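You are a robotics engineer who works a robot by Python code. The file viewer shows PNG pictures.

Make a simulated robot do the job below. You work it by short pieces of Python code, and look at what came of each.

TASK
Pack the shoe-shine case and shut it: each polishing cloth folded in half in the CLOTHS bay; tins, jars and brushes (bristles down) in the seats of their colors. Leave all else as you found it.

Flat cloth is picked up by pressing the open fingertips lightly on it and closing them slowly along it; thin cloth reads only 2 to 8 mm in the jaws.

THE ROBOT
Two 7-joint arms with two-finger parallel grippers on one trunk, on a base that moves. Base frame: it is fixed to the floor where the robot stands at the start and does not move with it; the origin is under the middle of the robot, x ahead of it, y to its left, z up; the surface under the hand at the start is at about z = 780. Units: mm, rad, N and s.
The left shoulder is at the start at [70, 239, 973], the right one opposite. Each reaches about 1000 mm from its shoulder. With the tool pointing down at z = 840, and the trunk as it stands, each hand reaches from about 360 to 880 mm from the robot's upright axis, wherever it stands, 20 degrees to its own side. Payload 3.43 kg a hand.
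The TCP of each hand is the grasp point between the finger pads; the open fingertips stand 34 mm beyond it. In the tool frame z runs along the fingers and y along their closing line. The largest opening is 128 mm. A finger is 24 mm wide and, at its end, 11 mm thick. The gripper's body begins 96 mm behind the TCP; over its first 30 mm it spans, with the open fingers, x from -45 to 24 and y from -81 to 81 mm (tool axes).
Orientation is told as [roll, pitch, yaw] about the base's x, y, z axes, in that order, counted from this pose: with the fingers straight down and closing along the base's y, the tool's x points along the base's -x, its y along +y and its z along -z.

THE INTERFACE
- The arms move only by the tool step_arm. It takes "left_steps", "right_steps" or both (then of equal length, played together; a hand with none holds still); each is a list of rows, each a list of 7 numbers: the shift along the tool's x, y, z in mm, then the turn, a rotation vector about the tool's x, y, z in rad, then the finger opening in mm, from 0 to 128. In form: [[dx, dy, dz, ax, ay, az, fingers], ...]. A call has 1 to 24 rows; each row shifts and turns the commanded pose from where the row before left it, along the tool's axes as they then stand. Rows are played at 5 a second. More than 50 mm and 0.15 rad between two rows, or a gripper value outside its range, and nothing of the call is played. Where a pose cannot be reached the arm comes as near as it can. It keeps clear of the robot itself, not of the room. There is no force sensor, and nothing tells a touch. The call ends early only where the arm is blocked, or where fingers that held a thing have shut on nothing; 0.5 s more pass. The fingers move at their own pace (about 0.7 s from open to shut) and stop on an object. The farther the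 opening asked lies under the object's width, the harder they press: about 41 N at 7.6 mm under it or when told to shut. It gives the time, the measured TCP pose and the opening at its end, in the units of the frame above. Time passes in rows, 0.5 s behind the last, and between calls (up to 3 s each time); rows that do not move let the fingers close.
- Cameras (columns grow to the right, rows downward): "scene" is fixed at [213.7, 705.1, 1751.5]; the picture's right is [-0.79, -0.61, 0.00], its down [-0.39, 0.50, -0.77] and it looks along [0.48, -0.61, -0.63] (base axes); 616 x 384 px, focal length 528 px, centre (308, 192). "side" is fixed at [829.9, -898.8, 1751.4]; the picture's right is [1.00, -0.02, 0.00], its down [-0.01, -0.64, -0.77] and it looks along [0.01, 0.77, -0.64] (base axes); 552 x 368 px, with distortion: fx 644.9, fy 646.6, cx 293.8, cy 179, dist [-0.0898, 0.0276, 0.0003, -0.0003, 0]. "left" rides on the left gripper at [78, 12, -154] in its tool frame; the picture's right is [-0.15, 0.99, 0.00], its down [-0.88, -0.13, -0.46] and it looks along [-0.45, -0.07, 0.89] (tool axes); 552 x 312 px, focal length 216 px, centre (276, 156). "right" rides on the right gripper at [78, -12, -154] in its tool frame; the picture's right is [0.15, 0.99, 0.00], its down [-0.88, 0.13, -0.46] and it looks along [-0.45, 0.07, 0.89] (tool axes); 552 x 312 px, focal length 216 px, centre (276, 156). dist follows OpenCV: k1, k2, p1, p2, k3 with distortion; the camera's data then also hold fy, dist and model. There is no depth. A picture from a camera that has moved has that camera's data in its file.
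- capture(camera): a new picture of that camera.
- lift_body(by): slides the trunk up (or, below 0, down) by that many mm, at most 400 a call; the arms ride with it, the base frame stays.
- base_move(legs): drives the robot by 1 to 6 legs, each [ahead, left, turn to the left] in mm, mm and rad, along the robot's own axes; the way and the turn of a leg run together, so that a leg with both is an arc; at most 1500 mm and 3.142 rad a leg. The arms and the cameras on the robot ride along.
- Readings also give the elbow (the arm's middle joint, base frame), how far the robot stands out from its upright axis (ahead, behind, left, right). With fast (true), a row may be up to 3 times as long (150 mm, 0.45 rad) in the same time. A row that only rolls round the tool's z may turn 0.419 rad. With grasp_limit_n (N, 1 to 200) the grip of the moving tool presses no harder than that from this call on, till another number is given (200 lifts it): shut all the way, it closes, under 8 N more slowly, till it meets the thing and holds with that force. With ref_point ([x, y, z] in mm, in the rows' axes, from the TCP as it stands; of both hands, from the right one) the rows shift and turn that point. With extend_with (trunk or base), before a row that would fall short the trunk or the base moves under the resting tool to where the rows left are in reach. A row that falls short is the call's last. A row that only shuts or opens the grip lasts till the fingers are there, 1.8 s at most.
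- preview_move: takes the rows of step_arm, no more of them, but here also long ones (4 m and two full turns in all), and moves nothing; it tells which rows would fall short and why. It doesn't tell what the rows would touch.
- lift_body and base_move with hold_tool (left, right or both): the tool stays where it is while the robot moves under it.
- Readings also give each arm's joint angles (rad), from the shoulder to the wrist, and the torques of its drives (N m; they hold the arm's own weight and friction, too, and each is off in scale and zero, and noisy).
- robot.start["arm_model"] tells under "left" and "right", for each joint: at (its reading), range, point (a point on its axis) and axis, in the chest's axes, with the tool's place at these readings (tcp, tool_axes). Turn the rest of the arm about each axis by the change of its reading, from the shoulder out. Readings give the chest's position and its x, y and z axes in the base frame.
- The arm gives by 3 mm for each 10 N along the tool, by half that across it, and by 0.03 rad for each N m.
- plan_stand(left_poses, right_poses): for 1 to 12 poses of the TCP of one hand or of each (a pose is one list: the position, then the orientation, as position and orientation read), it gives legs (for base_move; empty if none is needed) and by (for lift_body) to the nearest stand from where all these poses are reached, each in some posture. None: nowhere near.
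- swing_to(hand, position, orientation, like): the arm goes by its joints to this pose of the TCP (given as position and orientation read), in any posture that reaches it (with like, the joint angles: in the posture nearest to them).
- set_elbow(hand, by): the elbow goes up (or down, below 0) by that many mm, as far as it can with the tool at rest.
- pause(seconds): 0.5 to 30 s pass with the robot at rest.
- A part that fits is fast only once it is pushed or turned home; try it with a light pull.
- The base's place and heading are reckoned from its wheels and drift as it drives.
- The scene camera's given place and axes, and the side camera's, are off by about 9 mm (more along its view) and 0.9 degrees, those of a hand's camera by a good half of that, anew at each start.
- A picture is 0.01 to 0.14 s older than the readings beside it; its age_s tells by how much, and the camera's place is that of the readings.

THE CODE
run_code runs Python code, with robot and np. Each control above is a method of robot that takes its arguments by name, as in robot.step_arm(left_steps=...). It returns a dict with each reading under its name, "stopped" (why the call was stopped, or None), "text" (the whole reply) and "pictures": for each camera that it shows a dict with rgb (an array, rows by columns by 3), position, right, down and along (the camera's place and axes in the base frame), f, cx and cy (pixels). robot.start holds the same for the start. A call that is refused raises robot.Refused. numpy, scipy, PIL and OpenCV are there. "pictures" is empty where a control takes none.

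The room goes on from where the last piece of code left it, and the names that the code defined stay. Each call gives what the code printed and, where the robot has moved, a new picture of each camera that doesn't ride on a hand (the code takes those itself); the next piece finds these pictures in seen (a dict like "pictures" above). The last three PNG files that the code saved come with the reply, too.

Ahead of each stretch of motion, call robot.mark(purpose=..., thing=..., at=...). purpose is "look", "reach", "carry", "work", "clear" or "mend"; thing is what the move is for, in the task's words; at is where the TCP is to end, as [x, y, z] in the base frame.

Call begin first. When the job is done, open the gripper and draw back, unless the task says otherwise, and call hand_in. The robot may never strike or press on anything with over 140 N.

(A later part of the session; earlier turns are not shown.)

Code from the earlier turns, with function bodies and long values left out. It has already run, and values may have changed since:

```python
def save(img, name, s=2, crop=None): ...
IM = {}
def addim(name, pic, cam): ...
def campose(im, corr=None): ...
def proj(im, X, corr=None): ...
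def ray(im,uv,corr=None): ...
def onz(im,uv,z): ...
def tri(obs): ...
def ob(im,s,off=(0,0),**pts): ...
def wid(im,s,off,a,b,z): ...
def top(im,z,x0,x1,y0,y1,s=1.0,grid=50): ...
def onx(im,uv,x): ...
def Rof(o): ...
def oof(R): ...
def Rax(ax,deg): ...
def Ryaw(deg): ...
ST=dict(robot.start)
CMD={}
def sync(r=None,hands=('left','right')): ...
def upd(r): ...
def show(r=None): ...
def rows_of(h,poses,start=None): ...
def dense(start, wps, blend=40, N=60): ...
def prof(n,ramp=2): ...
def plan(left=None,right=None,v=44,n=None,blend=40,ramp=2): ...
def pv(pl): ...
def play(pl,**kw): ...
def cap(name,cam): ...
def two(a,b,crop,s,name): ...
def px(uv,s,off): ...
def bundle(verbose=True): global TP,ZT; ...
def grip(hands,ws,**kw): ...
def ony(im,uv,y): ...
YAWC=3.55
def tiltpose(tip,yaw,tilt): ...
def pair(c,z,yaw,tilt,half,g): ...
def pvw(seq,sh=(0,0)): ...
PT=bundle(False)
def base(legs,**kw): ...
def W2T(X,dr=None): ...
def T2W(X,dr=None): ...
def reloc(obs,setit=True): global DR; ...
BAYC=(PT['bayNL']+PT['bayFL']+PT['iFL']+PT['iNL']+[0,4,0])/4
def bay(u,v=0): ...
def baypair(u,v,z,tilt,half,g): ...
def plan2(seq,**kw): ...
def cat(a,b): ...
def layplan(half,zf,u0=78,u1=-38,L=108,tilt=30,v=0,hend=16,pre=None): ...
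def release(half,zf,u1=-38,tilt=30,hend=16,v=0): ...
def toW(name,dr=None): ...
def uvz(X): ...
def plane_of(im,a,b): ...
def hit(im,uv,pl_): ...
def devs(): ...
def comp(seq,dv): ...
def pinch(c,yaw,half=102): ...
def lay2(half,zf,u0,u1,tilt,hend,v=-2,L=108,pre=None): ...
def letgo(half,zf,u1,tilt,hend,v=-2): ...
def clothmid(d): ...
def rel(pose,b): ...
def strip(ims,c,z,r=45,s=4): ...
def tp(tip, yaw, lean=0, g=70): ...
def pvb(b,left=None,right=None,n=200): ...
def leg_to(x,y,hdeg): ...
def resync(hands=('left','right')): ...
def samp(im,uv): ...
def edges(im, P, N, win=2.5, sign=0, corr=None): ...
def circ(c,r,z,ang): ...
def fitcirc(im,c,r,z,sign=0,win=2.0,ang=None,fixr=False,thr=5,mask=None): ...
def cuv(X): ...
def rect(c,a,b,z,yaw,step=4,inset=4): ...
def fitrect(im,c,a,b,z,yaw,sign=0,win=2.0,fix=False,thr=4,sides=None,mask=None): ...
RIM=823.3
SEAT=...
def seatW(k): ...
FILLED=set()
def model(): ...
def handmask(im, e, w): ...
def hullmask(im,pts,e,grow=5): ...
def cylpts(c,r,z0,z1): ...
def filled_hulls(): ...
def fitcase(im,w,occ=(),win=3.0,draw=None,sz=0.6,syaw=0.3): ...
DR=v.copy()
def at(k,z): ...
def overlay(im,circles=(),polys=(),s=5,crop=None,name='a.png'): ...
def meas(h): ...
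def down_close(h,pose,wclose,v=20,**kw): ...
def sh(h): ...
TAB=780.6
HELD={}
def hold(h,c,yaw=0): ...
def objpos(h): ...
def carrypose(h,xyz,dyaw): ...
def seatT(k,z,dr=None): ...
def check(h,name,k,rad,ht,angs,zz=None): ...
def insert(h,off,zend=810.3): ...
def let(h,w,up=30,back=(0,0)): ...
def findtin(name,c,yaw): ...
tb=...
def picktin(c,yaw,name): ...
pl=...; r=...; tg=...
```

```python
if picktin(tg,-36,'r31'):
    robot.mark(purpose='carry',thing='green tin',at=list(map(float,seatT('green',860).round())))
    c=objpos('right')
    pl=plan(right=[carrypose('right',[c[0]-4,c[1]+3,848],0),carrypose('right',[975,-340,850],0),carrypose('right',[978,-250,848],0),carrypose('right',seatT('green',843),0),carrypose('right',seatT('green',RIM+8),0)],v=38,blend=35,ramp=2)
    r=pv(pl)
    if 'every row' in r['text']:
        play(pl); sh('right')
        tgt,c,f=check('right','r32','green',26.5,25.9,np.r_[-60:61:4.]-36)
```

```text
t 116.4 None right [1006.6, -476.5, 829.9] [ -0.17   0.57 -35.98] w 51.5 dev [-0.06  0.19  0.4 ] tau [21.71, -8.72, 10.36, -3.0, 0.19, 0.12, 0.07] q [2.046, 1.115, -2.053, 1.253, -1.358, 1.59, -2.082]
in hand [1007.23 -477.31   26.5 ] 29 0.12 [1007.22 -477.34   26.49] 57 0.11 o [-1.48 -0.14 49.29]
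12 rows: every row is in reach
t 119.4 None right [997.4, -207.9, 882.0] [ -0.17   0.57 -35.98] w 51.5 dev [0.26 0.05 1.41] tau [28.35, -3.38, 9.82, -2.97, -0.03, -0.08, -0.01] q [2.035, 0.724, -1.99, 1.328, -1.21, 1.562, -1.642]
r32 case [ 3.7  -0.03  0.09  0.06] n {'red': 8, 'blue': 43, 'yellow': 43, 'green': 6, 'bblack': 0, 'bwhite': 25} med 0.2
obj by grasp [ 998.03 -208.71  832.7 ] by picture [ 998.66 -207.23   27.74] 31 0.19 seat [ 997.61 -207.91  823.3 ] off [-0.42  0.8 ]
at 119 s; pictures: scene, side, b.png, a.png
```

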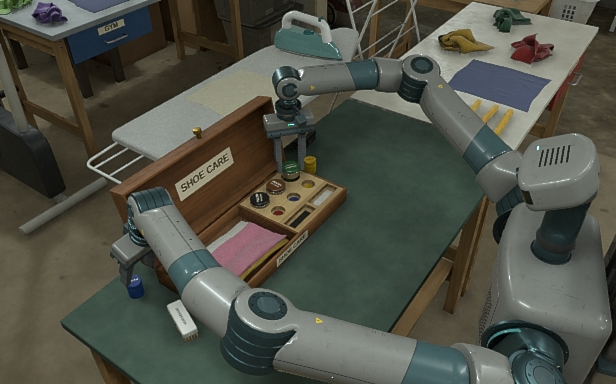

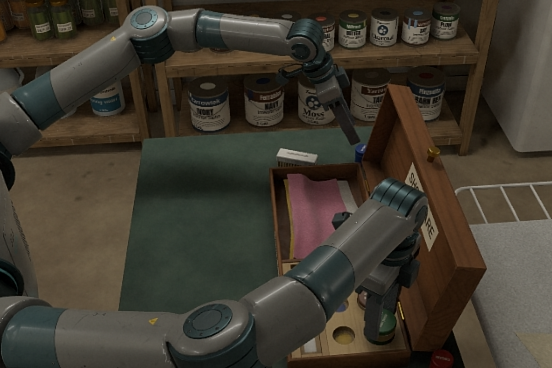

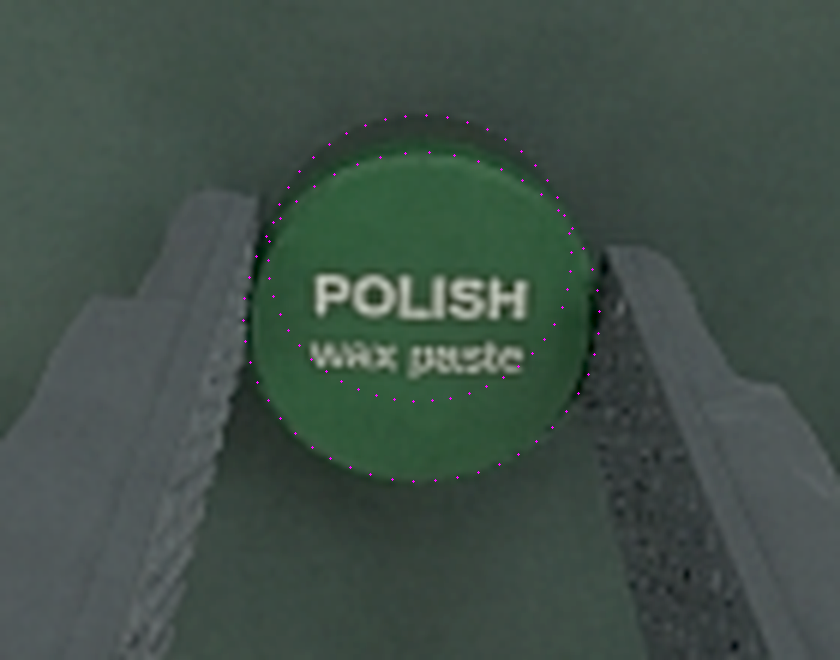

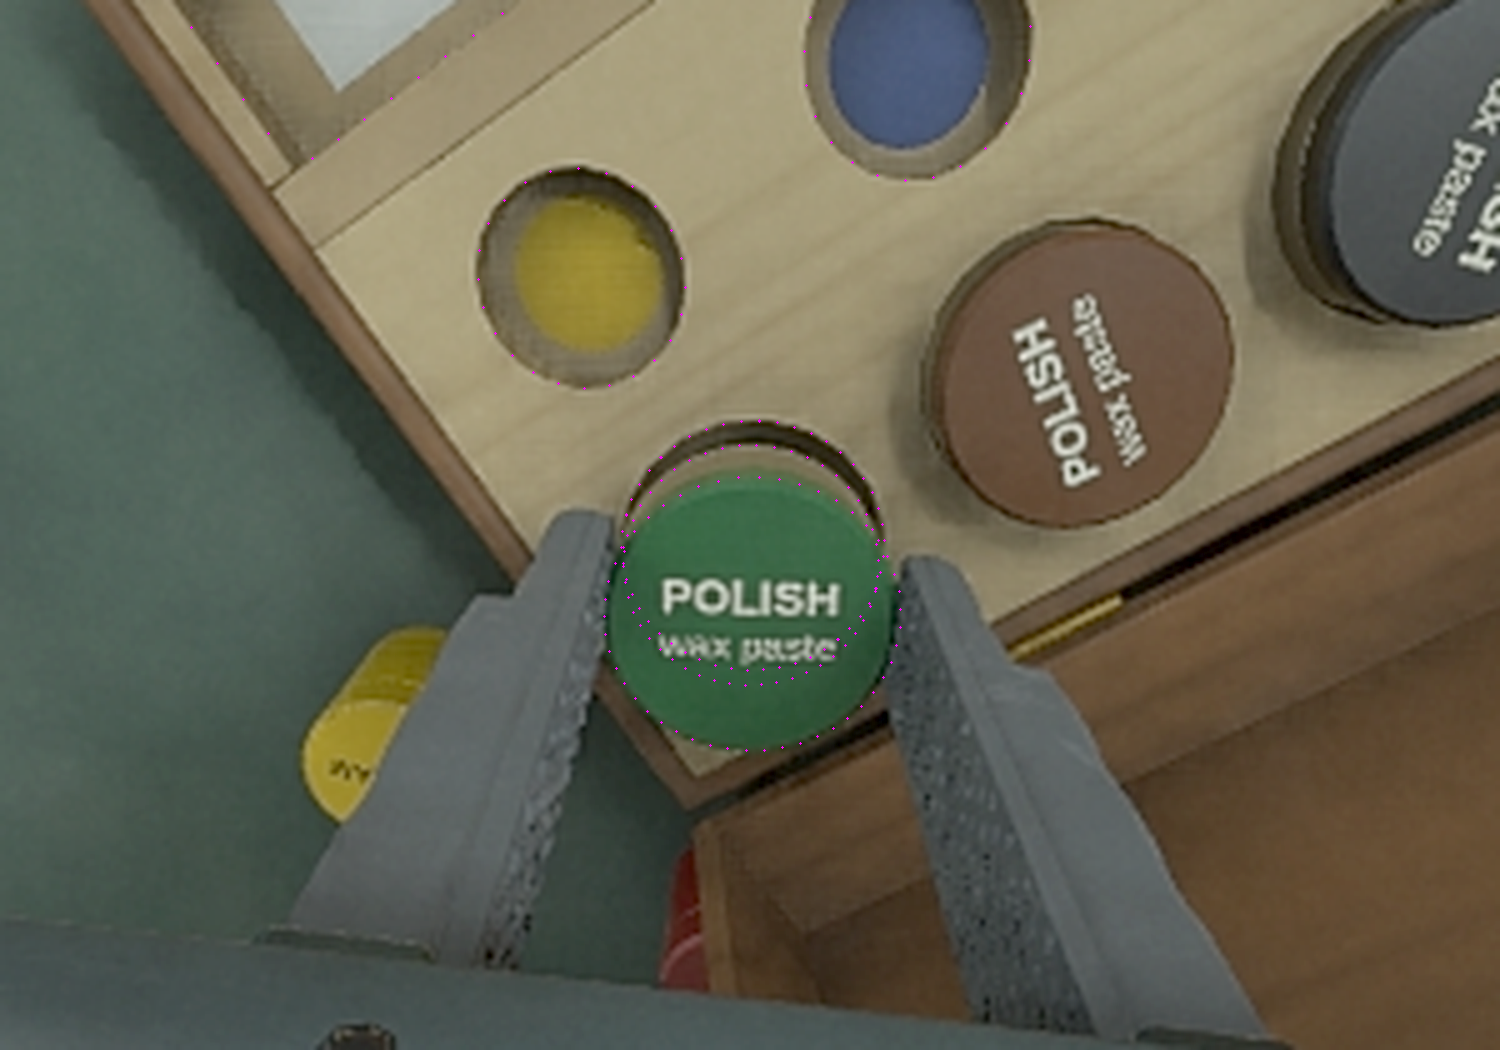

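```python
insert('right',[-0.4,0.7],zend=811)
def findjar(name,h,c,yaw,ang=None,win=3.5,zt=824):
    cap(name,h)
    ang=(np.arange(-100,100,4.) if ang is None else ang)+yaw
    v,n,e=fitcirc(name,c,18,zt,sign=0,ang=ang,win=win,fixr=True)
    print('jar',v,n,round(e,2),fitcirc(name,v,18,zt,sign=0,ang=ang,win=1.2))
    overlay(name,[(v,18,zt),(v,17.5,TAB)],s=6,crop=(170,60,390,220)); return v[:2]
if objpos('right')[2]<814:
    robot.mark(purpose='clear',thing='green tin',at=[997,-208,890])
    let('right',59,up=28); FILLED.add('green')
    jy=W2T([1000.3,-306.3,0])[:2]
    robot.mark(purpose='reach',thing='yellow jar',at=[1005,-307,834])
    resync(['right'])
    pl=plan(right=[tp([988,-250,864],-18,0,58),tp([*jy,848],-5,0,56)],v=40,blend=50)
    r=pv(pl)
    if 'every row' in r['text']:
        play(pl); sh('right'); jy=findjar('r33','right',jy,-5)
        save(IM['r33']['rgb'],'b.png',2.5)
```

```text
obj [ 997.77 -207.74  812.5 ] give [0.1 0.3 1.5]
t 120.7 None right [997.1, -206.9, 861.8] [ -0.17   0.52 -35.98] w 51.5 dev [0.36 0.35 2.91] tau [25.97, -3.27, 8.89, -2.92, 0.08, -0.04, -0.07] q [2.009, 0.733, -1.991, 1.349, -1.227, 1.531, -1.63]
7 rows: every row is in reach
t 124.0 None right [1004.4, -307.1, 882.1] [ 0.4   0.52 -5.1 ] w 56.6 dev [-0.59  0.1   0.1 ] tau [24.97, -5.61, 9.87, -3.02, 0.05, 0.11, -0.08] q [2.033, 0.892, -1.948, 1.332, -1.286, 1.627, -2.316]
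jar [1005.32 -307.84   18.  ] 50 0.11 (array([1005.05, -307.7 ,   18.27]), 50, 0.1891079085141363)
at 124 s; pictures: scene, side, a.png, b.png
```

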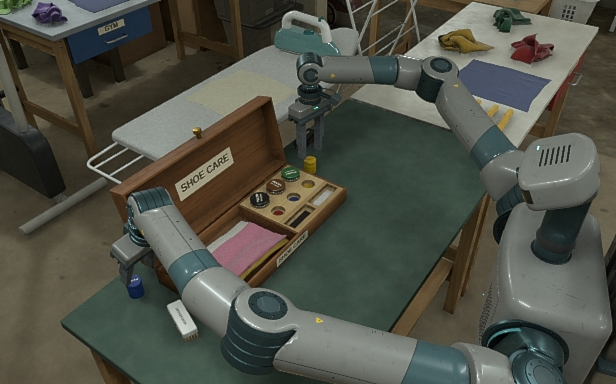

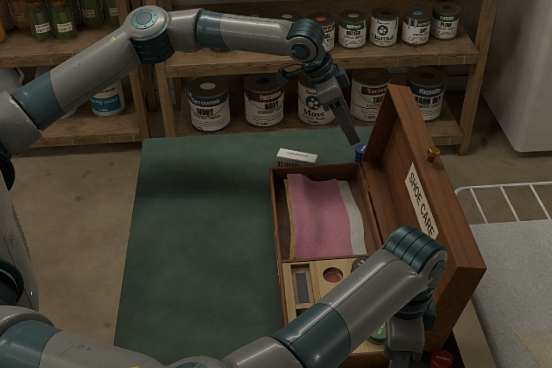

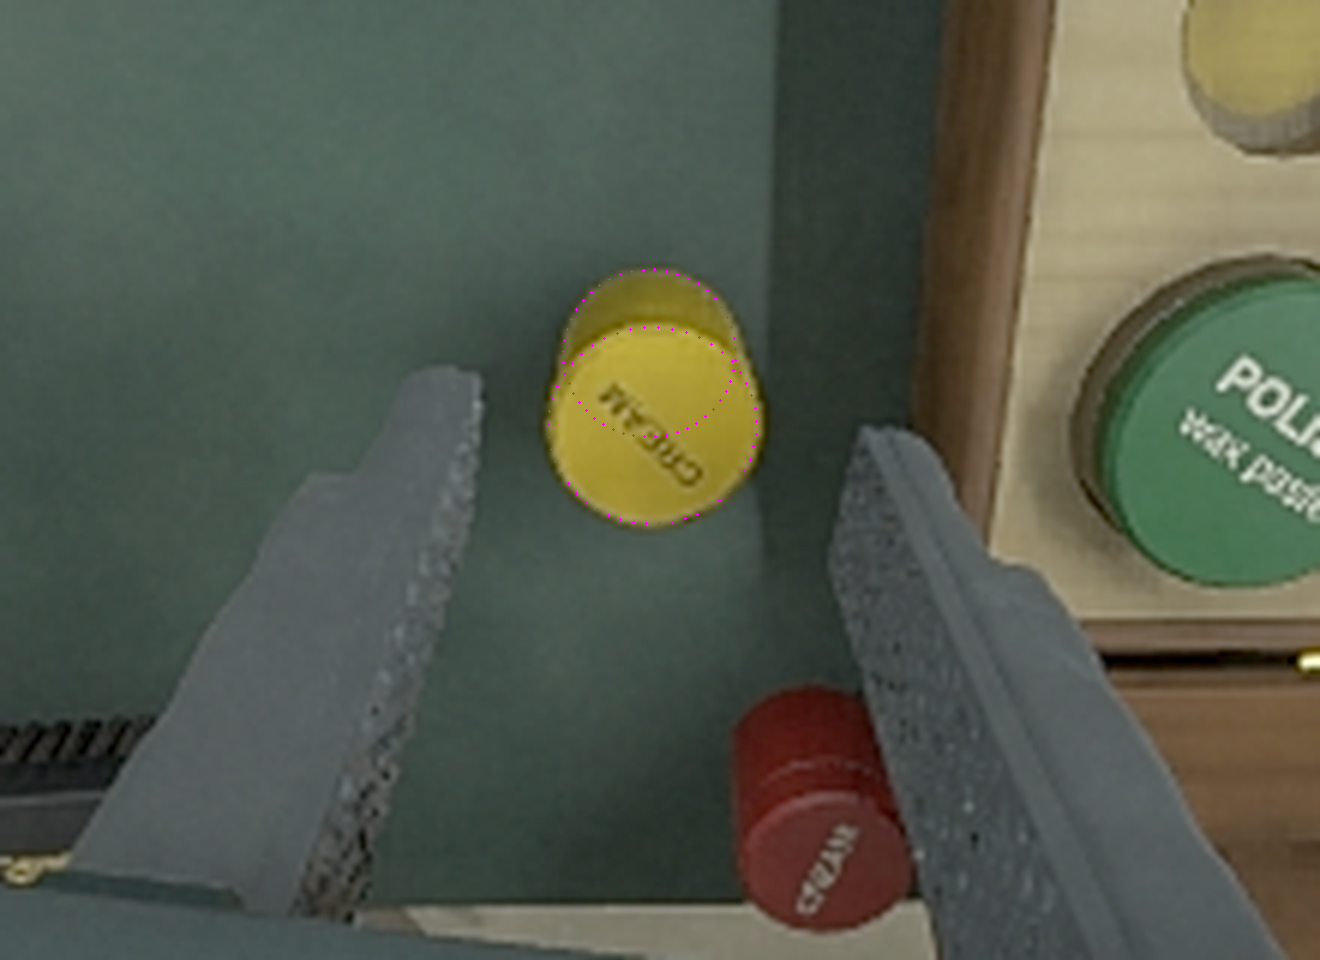

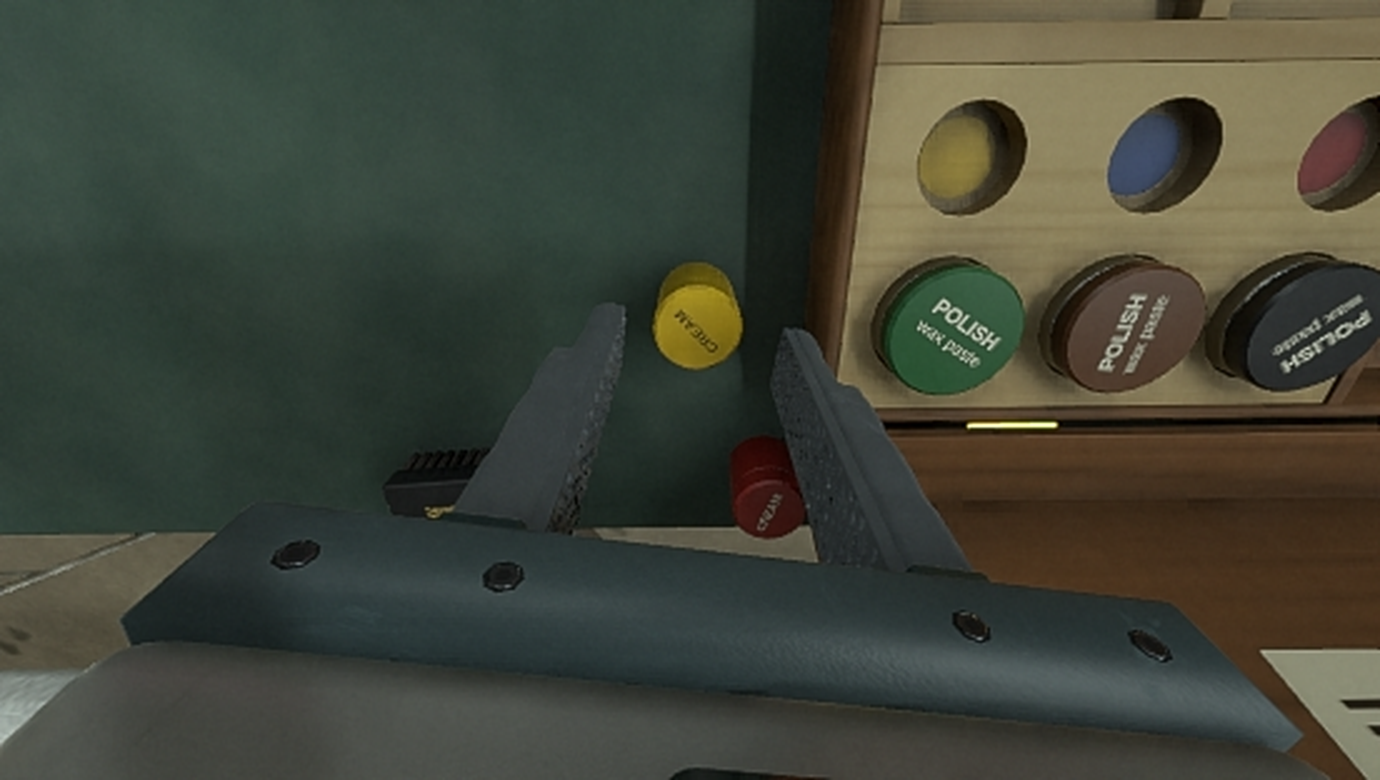

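```python
jr0=onz('r33',px((825,862),6,(170,60)),824)
jr,n,e=fitcirc('r33',jr0,18,824,sign=0,ang=np.r_[-110:40:4.],win=2,fixr=True); print('red jar',jr0,jr,n,e,'case uv',cuv(T2W([jr[0],jr[1],0])))
def pickjar(h,pose,c,yaw,name,ang=None):
    down_close(h,pose,24); sh(h)
    cap(name,h); ang=(np.r_[-60:61:4.] if ang is None else ang)+yaw
    v,n,e=fitcirc(name,c,18.1,824,sign=0,ang=ang,win=2.5,fixr=True)
    vb,n2,e2=fitcirc(name,v,17.5,TAB+0.5,sign=0,ang=np.r_[130:231:4.]+yaw,win=2,fixr=True)
    hold(h,v[:2]); print('in hand',v,n,round(e,2),'foot',vb,n2,round(e2,2),'o',HELD[h]['o'])
    overlay(name,[(v,18.1,824),(v,17.5,TAB)],s=6,crop=(210,70,350,200),name='b.png')
    return abs(ST[h+'_gripper_width']-35.5)<2.5
if pickjar('right',tp([jy[0],jy[1],800],-5,0,54),jy,-5,'r34'):
    robot.mark(purpose='carry',thing='yellow jar',at=list(map(float,seatT('yellow',866).round())))
    c=objpos('right')
    pl=plan(right=[carrypose('right',[c[0]-2,c[1],850],0),carrypose('right',[955,-270,853],0),carrypose('right',seatT('yellow',850),0),carrypose('right',seatT('yellow',RIM+8),0)],v=34,blend=28,ramp=2)
    r=pv(pl)
    if 'every row' in r['text']:
        play(pl); sh('right')
        tgt,c,f=check('right','r35','yellow',18.1,43.4,np.r_[-60:61:4.]-5)
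```

```text
red jar [1097.46 -266.94  824.  ] [1098.23 -266.41   18.  ] 38 0.14732946740293412 case uv [ 154.72 -388.78]
t 125.8 None right [1005.4, -308.4, 834.2] [ 0.11  0.4  -4.98] w 34.9 dev [ 0.08 -0.56  0.2 ] tau [24.92, -5.75, 10.47, -2.9, 0.16, -0.12, -0.02] q [1.976, 0.909, -1.976, 1.372, -1.312, 1.543, -2.304]
in hand [1005.7  -308.25   18.1 ] 31 0.1 foot [1005.09 -308.64   17.5 ] 26 0.1 o [-0.66  0.07 53.6 ]
9 rows: every row is in reach
t 128.2 None right [936.2, -212.8, 885.8] [ 0.23  0.4  -4.98] w 34.9 dev [ 0.48 -0.02  0.9 ] tau [25.44, -3.97, 10.52, -2.7, 0.02, -0.05, 0.05] q [2.066, 0.831, -1.932, 1.59, -1.241, 1.58, -2.011]
r35 case [3.99 0.02 0.08 0.34] n {'red': 45, 'blue': 43, 'yellow': 8, 'bblack': 81, 'bwhite': 82} med 0.2
obj by grasp [ 936.5  -212.55  832.2 ] by picture [ 935.81 -212.82   18.58] 31 0.21 seat [ 935.98 -211.81  823.3 ] off [-0.52  0.73]
at 128 s; pictures: scene, side, b.png, a.png
```

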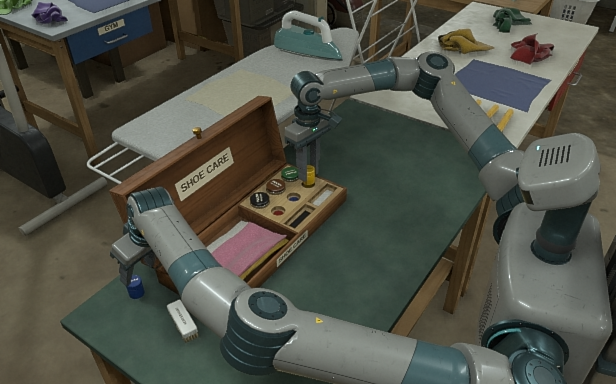

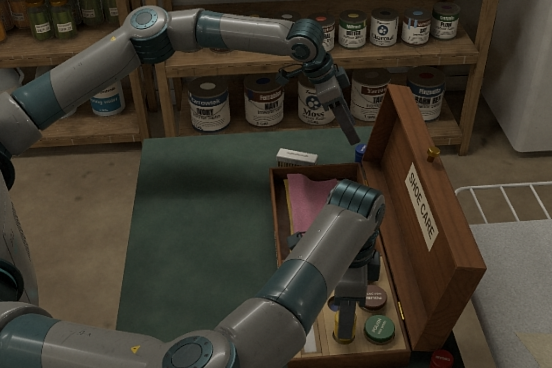

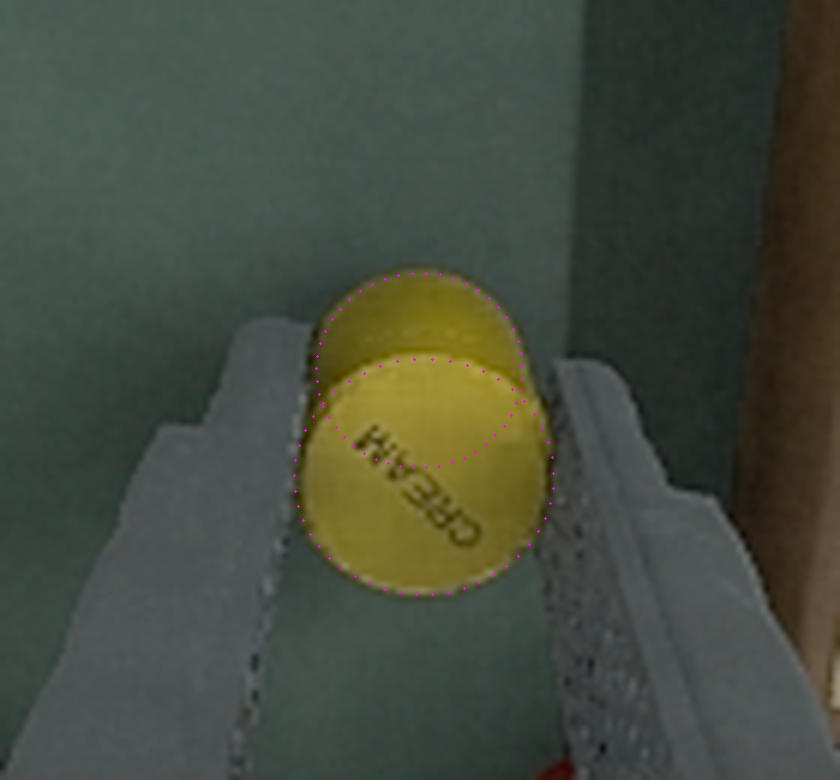

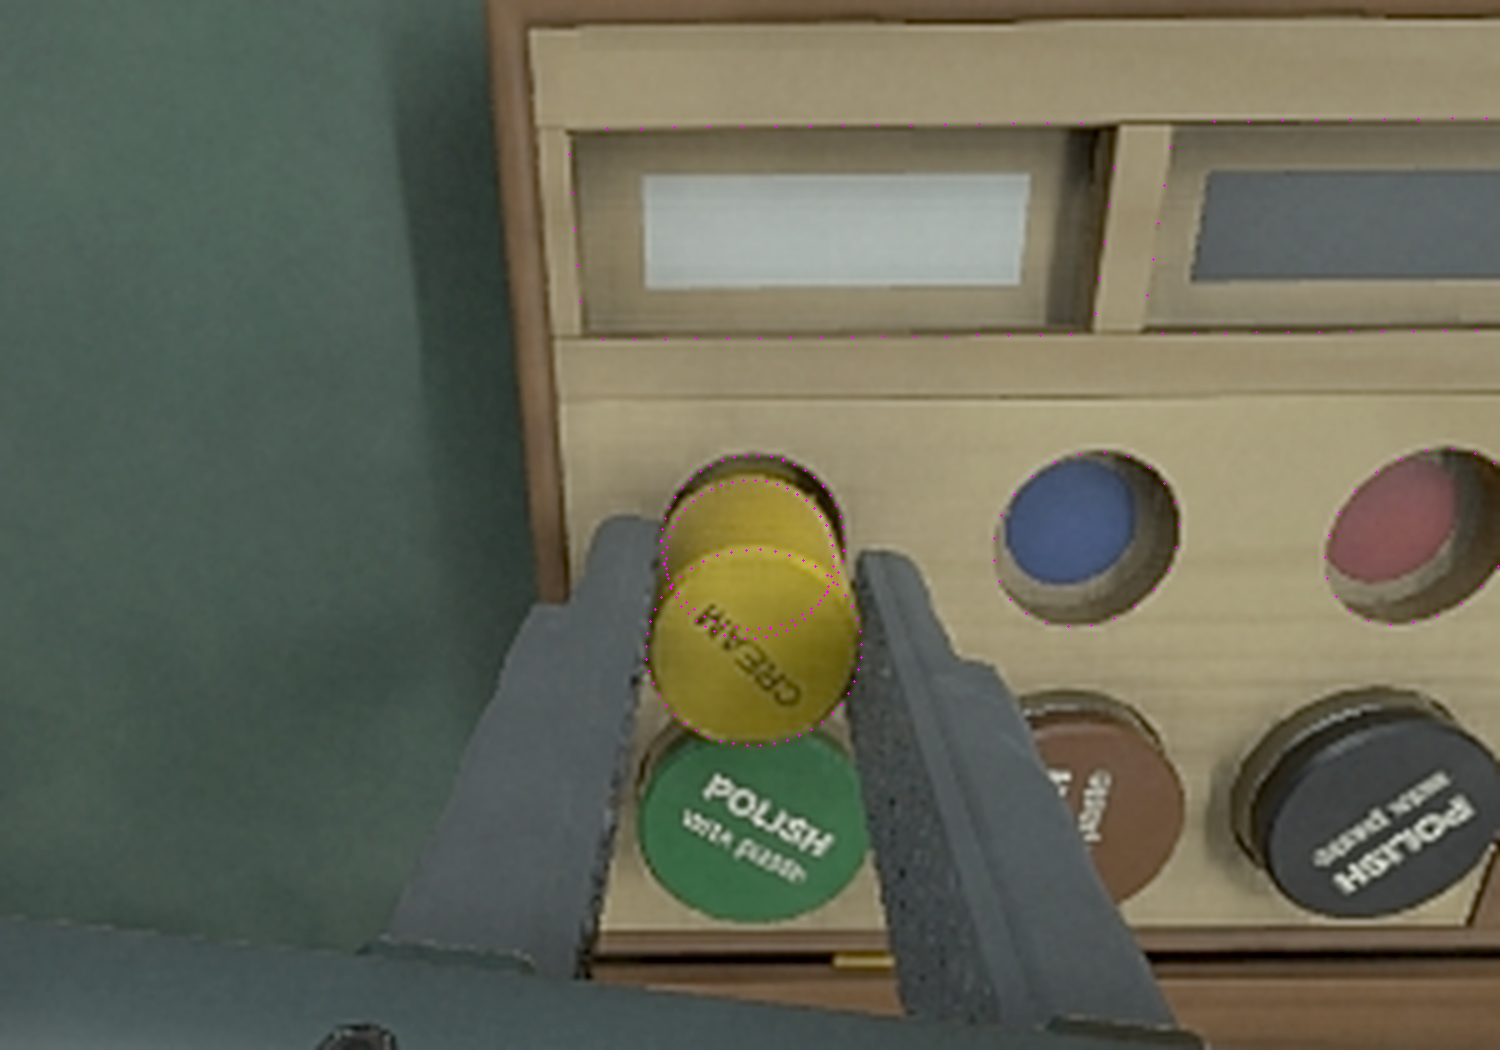

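```python
insert('right',[-0.3,0.9],zend=811)
if objpos('right')[2]<814:
    robot.mark(purpose='clear',thing='yellow jar',at=[936,-212,905])
    let('right',48,up=38); FILLED.add('yellow'); sh('right')
print({k:np.r_[cuv(PT[k]),PT[k][2]] for k in ['cFR','cFL','cNR','cNL','lidTRin','lidTRout','lidTLin','lidTLout','knob']})
def boxpts(x,y,z,d=8):
    g=[np.linspace(a,b,max(2,int(np.ceil((b-a)/d))+1)) for a,b in(x,y,z)]
    P=np.stack(np.meshgrid(*g,indexing='ij'),-1).reshape(-1,3)
    on=np.zeros(len(P),bool)
    for i,(a,b) in enumerate((x,y,z)): on|=np.isclose(P[:,i],a)|np.isclose(P[:,i],b)
    return P[on]
def handpts(h,w):
    cy=12 if h=='left' else -12; D={}
    D['fing']=np.vstack([boxpts((-12,12),tuple(sorted((s*(w/2+1),s*(w/2+t)))),zz,6) for s in(1,-1) for t,zz in((12,(2,34)),(20,(-50,2)),(27,(-96,-50)))])
    D['body']=np.vstack([boxpts((-24,24),(-81,81),(-126,-96)),boxpts((-32,32),(-83,83),(-170,-126)),boxpts((-45,-24),(-22,22),(-140,-96))])
    D['cam']=boxpts((55,102),(cy-24,cy+24),(-185,-132))
    a=np.radians(np.arange(0,360,15.)); D['wrist']=np.vstack([np.stack([52*np.cos(a),52*np.sin(a),0*a+z],1) for z in range(-290,-160,12)])
    return D
HU,HZ,LL,LH,LV=104.0,824.0,209.0,47.0,(-367.5,152.0)
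LIDANG=103.0
def tocase(X):
    q=(T2W(X)-BAYC)@Rax([0,0,1],YAWC); return q
def dbox(q,lo,hi):
    d=np.maximum(np.array(lo)-q,q-np.array(hi)); return np.linalg.norm(np.maximum(d,0),axis=1)+np.minimum(d.max(1),0)
def dlid(q,ang=None,solid=False):
    a=np.radians(LIDANG if ang is None else ang); e1=np.array([-np.cos(a),np.sin(a)]); e2=np.array([np.sin(a),np.cos(a)])
    r=np.stack([q[:,0]-HU,q[:,2]-HZ],1); l=np.stack([r@e1,q[:,1],r@e2],1)
    if solid: return dbox(l,(0,LV[0],0),(LL,LV[1],LH))
    return np.min([dbox(l,(0,LV[0],LH-8),(LL,LV[1],LH)),dbox(l,(0,LV[0],0),(8,LV[1],LH)),dbox(l,(LL-8,LV[0],0),(LL,LV[1],LH)),dbox(l,(0,LV[0],0),(LL,LV[0]+8,LH)),dbox(l,(0,LV[1]-8,0),(LL,LV[1],LH))],0)
def dcyl(q,c,r,z1):
    dr=np.hypot(q[:,0]-c[0],q[:,1]-c[1])-r; dz=q[:,2]-z1
    return np.hypot(np.maximum(dr,0),np.maximum(dz,0))+np.minimum(np.maximum(dr,dz),0)
def clear(h,poses,skip=()):
    out={}
    for i,(p,R,g) in enumerate(poses):
        for part,P in handpts(h,max(g,34)).items():
            q=tocase(P@R.T+p); D={'lid':dlid(q),'case':dbox(q,(-104,LV[0],700),(104,LV[1],824)),'table':q[:,2]-TAB}
            for k in FILLED:
                if k in skip: continue
                if k in('bblack','bwhite'): D[k]=dbox(q,(SEAT[k][0]-17,SEAT[k][1]-48,800),(SEAT[k][0]+17,SEAT[k][1]+48,845))
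                else: D[k]=dcyl(q,SEAT[k],18 if SEAT[k][0]<0 else 26.5,856 if SEAT[k][0]<0 else 839.5)
            for k,d in D.items():
                m=float(d.min())
                if m<out.get(k,(1e9,))[0]: out[k]=(round(m,1),part,i)
    print('clearance',{k:v for k,v in out.items() if v[0]<30}); return out
JR=np.array([1098.0,-266.5]); YR=YAWC+DR[2]-90
resync(['right'])
pl=plan(right=[tp([965,-285,885],-40,-12,52),tp([1030,-320,872],-75,-28,54),tp([JR[0],JR[1]-8,850],YR,-32,54)],v=42,blend=50)
clear('right',pl['right']); pv(pl)
gp=tp([JR[0],JR[1]+2,804],YR,-32,52); clear('right',[gp]); pv({'right':pl['right']+[gp]})
```

```text
obj [ 936.   -211.85  812.5 ] give [-0.2 -0.2  1.5]
t 129.5 None right [935.7, -212.1, 866.1] [ 0.23  0.4  -4.98] w 34.9 dev [ 0.28 -0.22  2.4 ] tau [23.82, -4.05, 10.01, -2.68, 0.13, -0.09, 0.08] q [2.037, 0.838, -1.934, 1.611, -1.262, 1.55, -1.998]
t 131.2 None right [935.6, -212.5, 902.2] [ 0.29  0.4  -4.98] w 48.0 dev [ 0.18 -0.62  0.5 ] tau [26.12, -5.52, 10.42, -3.84, 0.2, 0.08, -0.02] q [2.089, 0.824, -1.929, 1.574, -1.223, 1.6, -2.018]
{'cFR': array([ 104.7 , -367.6 ,  822.77]), 'cFL': array([103.99, 150.74, 822.35]), 'cNR': array([-104.48, -369.14,  824.28]), 'cNL': array([-103.41,  150.15,  823.02]), 'lidTRin': array([ 151.48, -368.87, 1029.11]), 'lidTRout': array([ 199.07, -368.48, 1019.76]), 'lidTLin': array([ 150.39,  149.57, 1029.49]), 'lidTLout': array([ 195.88,  151.78, 1021.69]), 'knob': array([ 180.16, -109.44, 1049.55])}
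clearance {'lid': (19.2, 'fing', 14), 'yellow': (13.6, 'fing', 0)}
15 rows: every row is in reach
clearance {'lid': (12.2, 'fing', 0), 'case': (15.6, 'fing', 0), 'table': (17.0, 'fing', 0)}
16 rows: every row is in reach
at 131 s; pictures: scene, side
```

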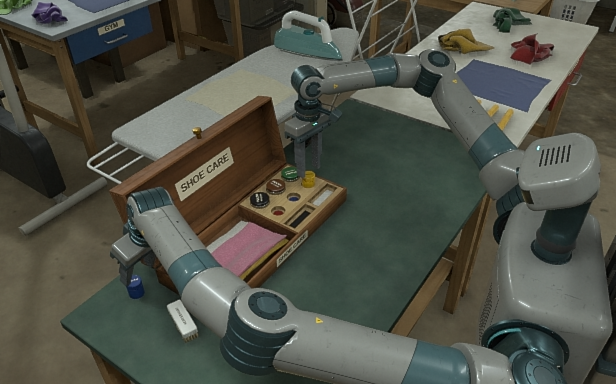

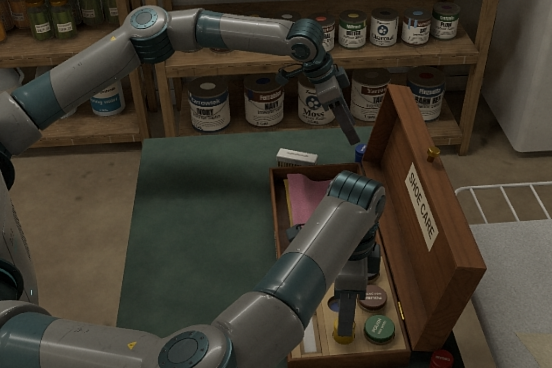

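```python
LV=(-368.7,152.0)
robot.mark(purpose='reach',thing='red jar',at=[1099,-282,833])
play(pl); sh('right')
cap('r36','right')
v,n,e=fitcirc('r36',JR,18,824,sign=0,win=3.5,fixr=True); print(v,n,e,fitcirc('r36',v,18,824,sign=0,win=1.2))
overlay('r36',[(v,18,824),(v,17.5,TAB)],s=6,crop=(170,40,390,220))
save(IM['r36']['rgb'],'b.png',2.5)
```

```text
t 134.8 None right [1099.8, -292.4, 878.1] [ -0.52  32.31 -86.92] w 54.1 dev [ 0.68  0.08 -0.73] tau [29.36, -2.67, 6.7, -2.35, 0.63, -0.14, -0.01] q [1.845, 0.763, -1.915, 0.651, -0.773, 1.552, -1.414]
[1098.71 -266.31   18.  ] 69 0.4830691544769097 (array([1098.68, -267.09,   18.5 ]), 58, 0.17362696367091912)
at 135 s; pictures: scene, side, a.png, b.png
```

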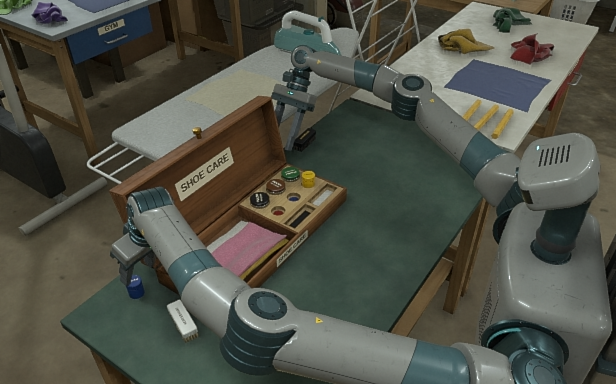

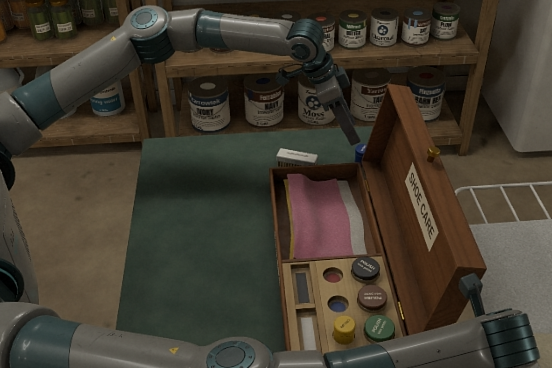

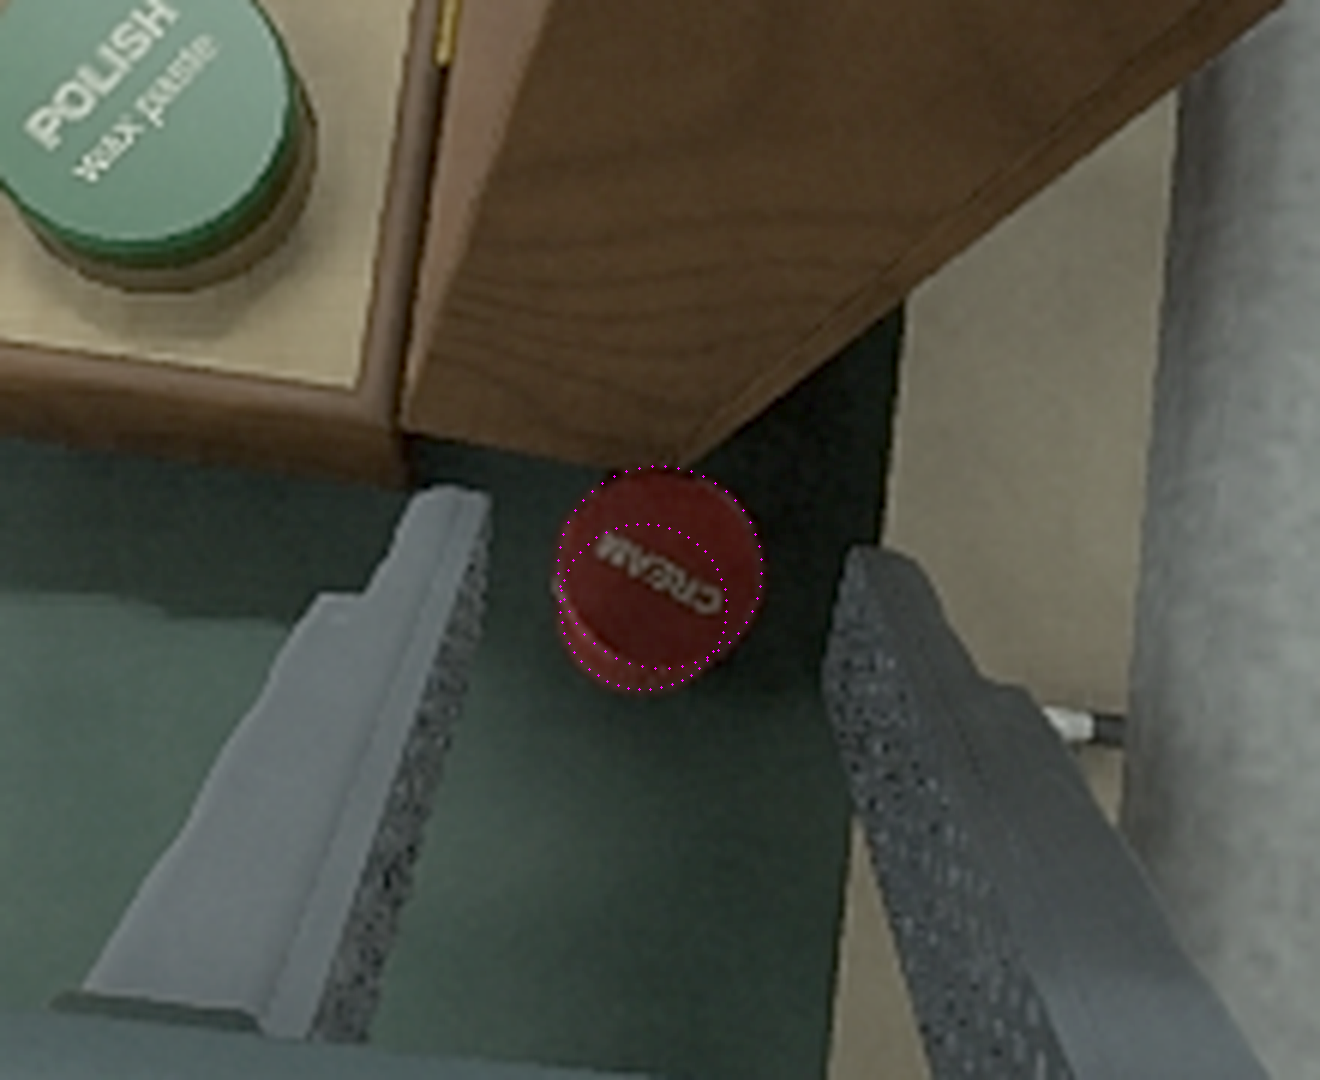

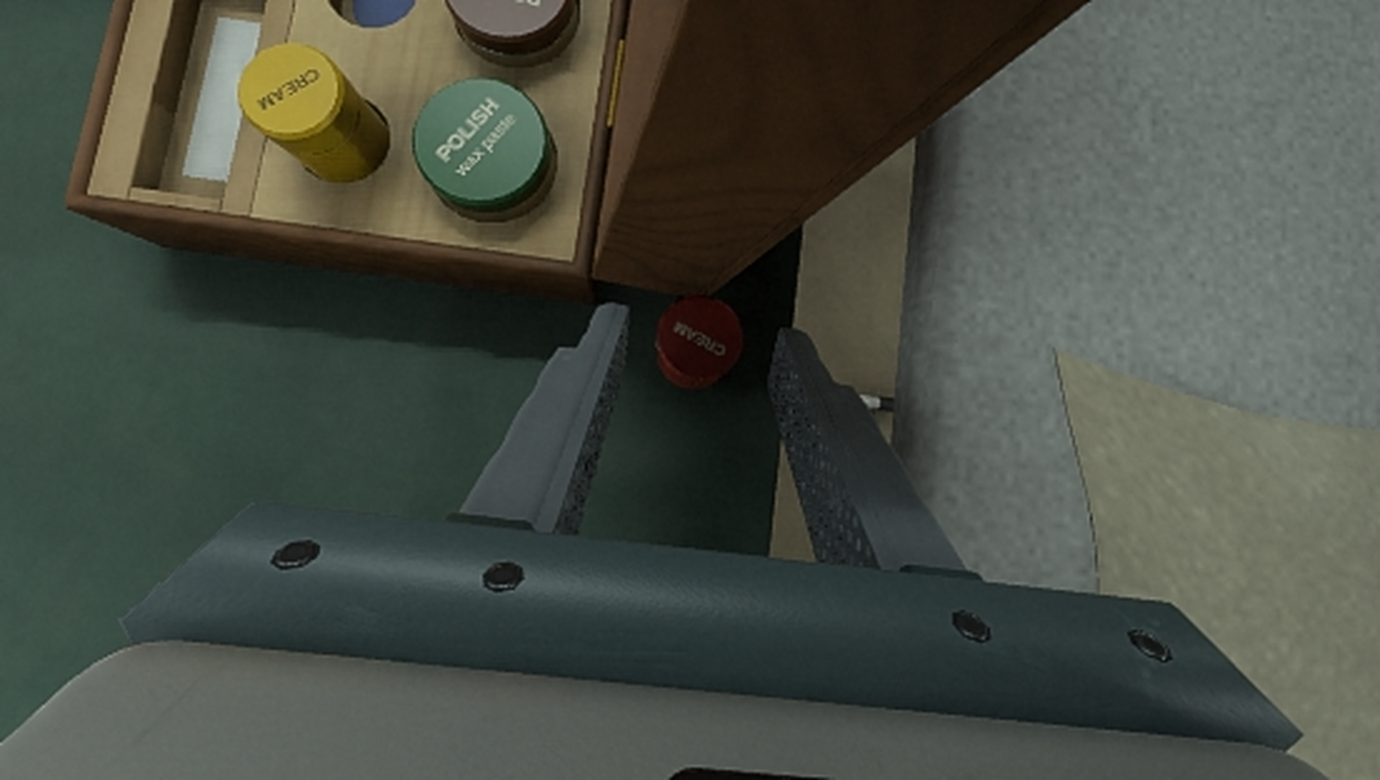

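```python
JR=np.array([1098.4,-266.7])
down_close('right',tp([JR[0],JR[1]+2.7,804],YR,-32,52),24); sh('right')
cap('r37','right')
v,n,e=fitcirc('r37',JR,18.1,824,sign=0,ang=np.r_[25:156:4.],win=2.5,fixr=True)
vb,n2,e2=fitcirc('r37',JR,17.7,TAB+0.5,sign=0,ang=np.r_[215:326:4.],win=2.5,fixr=True)
print(v,n,e,vb,n2,e2)
overlay('r37',[(v,18.1,824),(vb,17.7,TAB)],s=8,crop=(220,85,340,195))
```

```text
t 137.1 None right [1099.2, -282.4, 833.2] [ -0.52  32.31 -86.92] w 34.9 dev [-0.32 -0.42  0.37] tau [27.8, -3.14, 6.83, -2.23, 0.8, 0.18, -0.01] q [1.784, 0.787, -1.901, 0.726, -0.782, 1.463, -1.407]
[1098.69 -267.59   18.1 ] 32 0.2249607151597623 [1098.5  -267.05   17.7 ] 27 0.10086322602428348
at 137 s; pictures: scene, side, a.png
```

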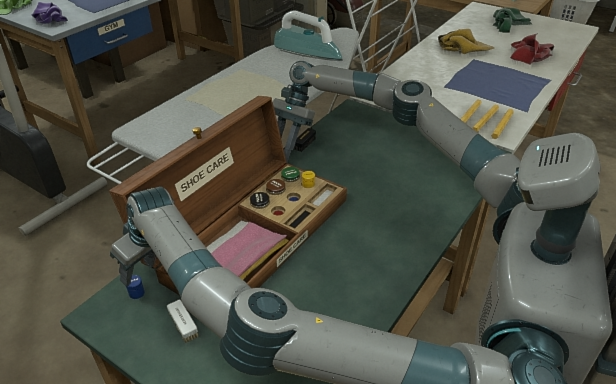

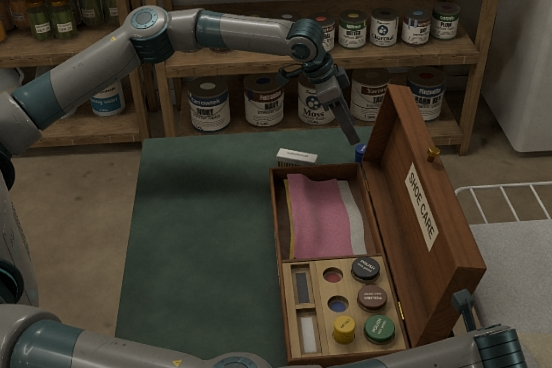

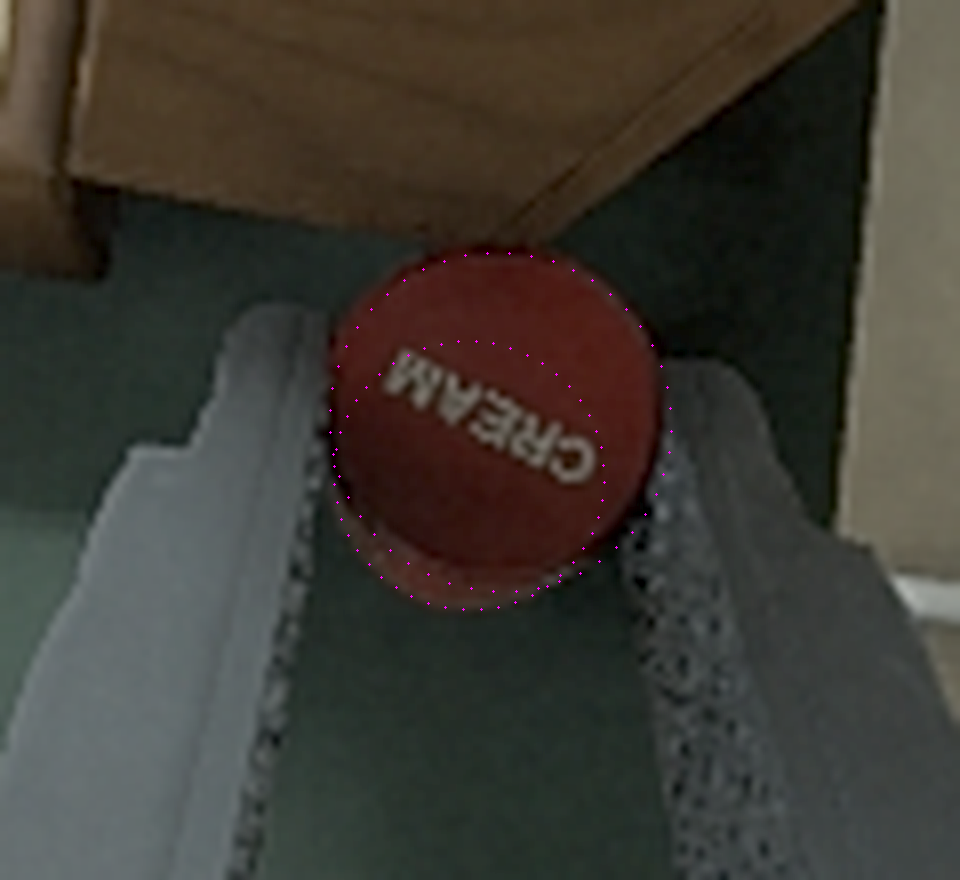

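```python
hold('right',(1098.3,-266.9))
robot.mark(purpose='carry',thing='red jar',at=list(map(float,seatT('red',865).round())))
c=objpos('right')
pl=plan(right=[carrypose('right',[c[0]-3,c[1]-16,812],0),carrypose('right',[1040,-305,868],-8),carrypose('right',[950,-270,876],-25),carrypose('right',seatT('red',872),-50),carrypose('right',seatT('red',RIM+8),-50)],v=40,blend=32,ramp=2)
clear('right',pl['right']); clear('right',[(*carrypose('right',seatT('red',811),-50)[:2],46)])
ob_=[tocase((p+R@HELD['right']['o'])[None])[0] for p,R,g in pl['right']]; print(np.round(ob_,0).tolist())
r=pv(pl)
if 'every row' in r['text']:
    play(pl); sh('right')
    tgt,c,f=check('right','r38','red',18.1,43.4,np.r_[-60:61:4.]+40)
```

```text
clearance {'lid': (13.2, 'fing', 0), 'case': (24.3, 'fing', 0), 'table': (28.5, 'fing', 0), 'black': (23.9, 'fing', 13)}
clearance {'case': (4.5, 'fing', 0), 'black': (8.7, 'fing', 0)}
[[154.0, -395.0, 792.0], [147.0, -405.0, 813.0], [123.0, -414.0, 840.0], [95.0, -419.0, 862.0], [63.0, -409.0, 871.0], [30.0, -394.0, 874.0], [9.0, -370.0, 875.0], [4.0, -334.0, 875.0], [2.0, -296.0, 874.0], [0.0, -258.0, 873.0], [-2.0, -221.0, 873.0], [-3.0, -189.0, 866.0], [-4.0, -185.0, 844.0], [-4.0, -185.0, 831.0]]
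14 rows: every row is in reach
t 141.1 None right [915.7, -83.2, 886.0] [  -0.4    31.97 -136.71] w 34.9 dev [-0.65 -0.15  2.02] tau [23.47, -5.71, 9.77, -4.56, -0.36, -0.43, 0.04] q [2.255, 0.784, -2.187, 1.979, -1.56, 0.864, 0.768]
r38 case [ 4.44 -1.56  0.01 -0.  ] n {'red': 0, 'blue': 0, 'bblack': 15, 'bwhite': 0} med 0.1
obj by grasp [926.8  -72.8  833.31] by picture [926.43 -73.16  18.4 ] 31 0.02 seat [927.46 -73.49 823.3 ] off [ 0.66 -0.69]
at 141 s; pictures: scene, side, a.png
```

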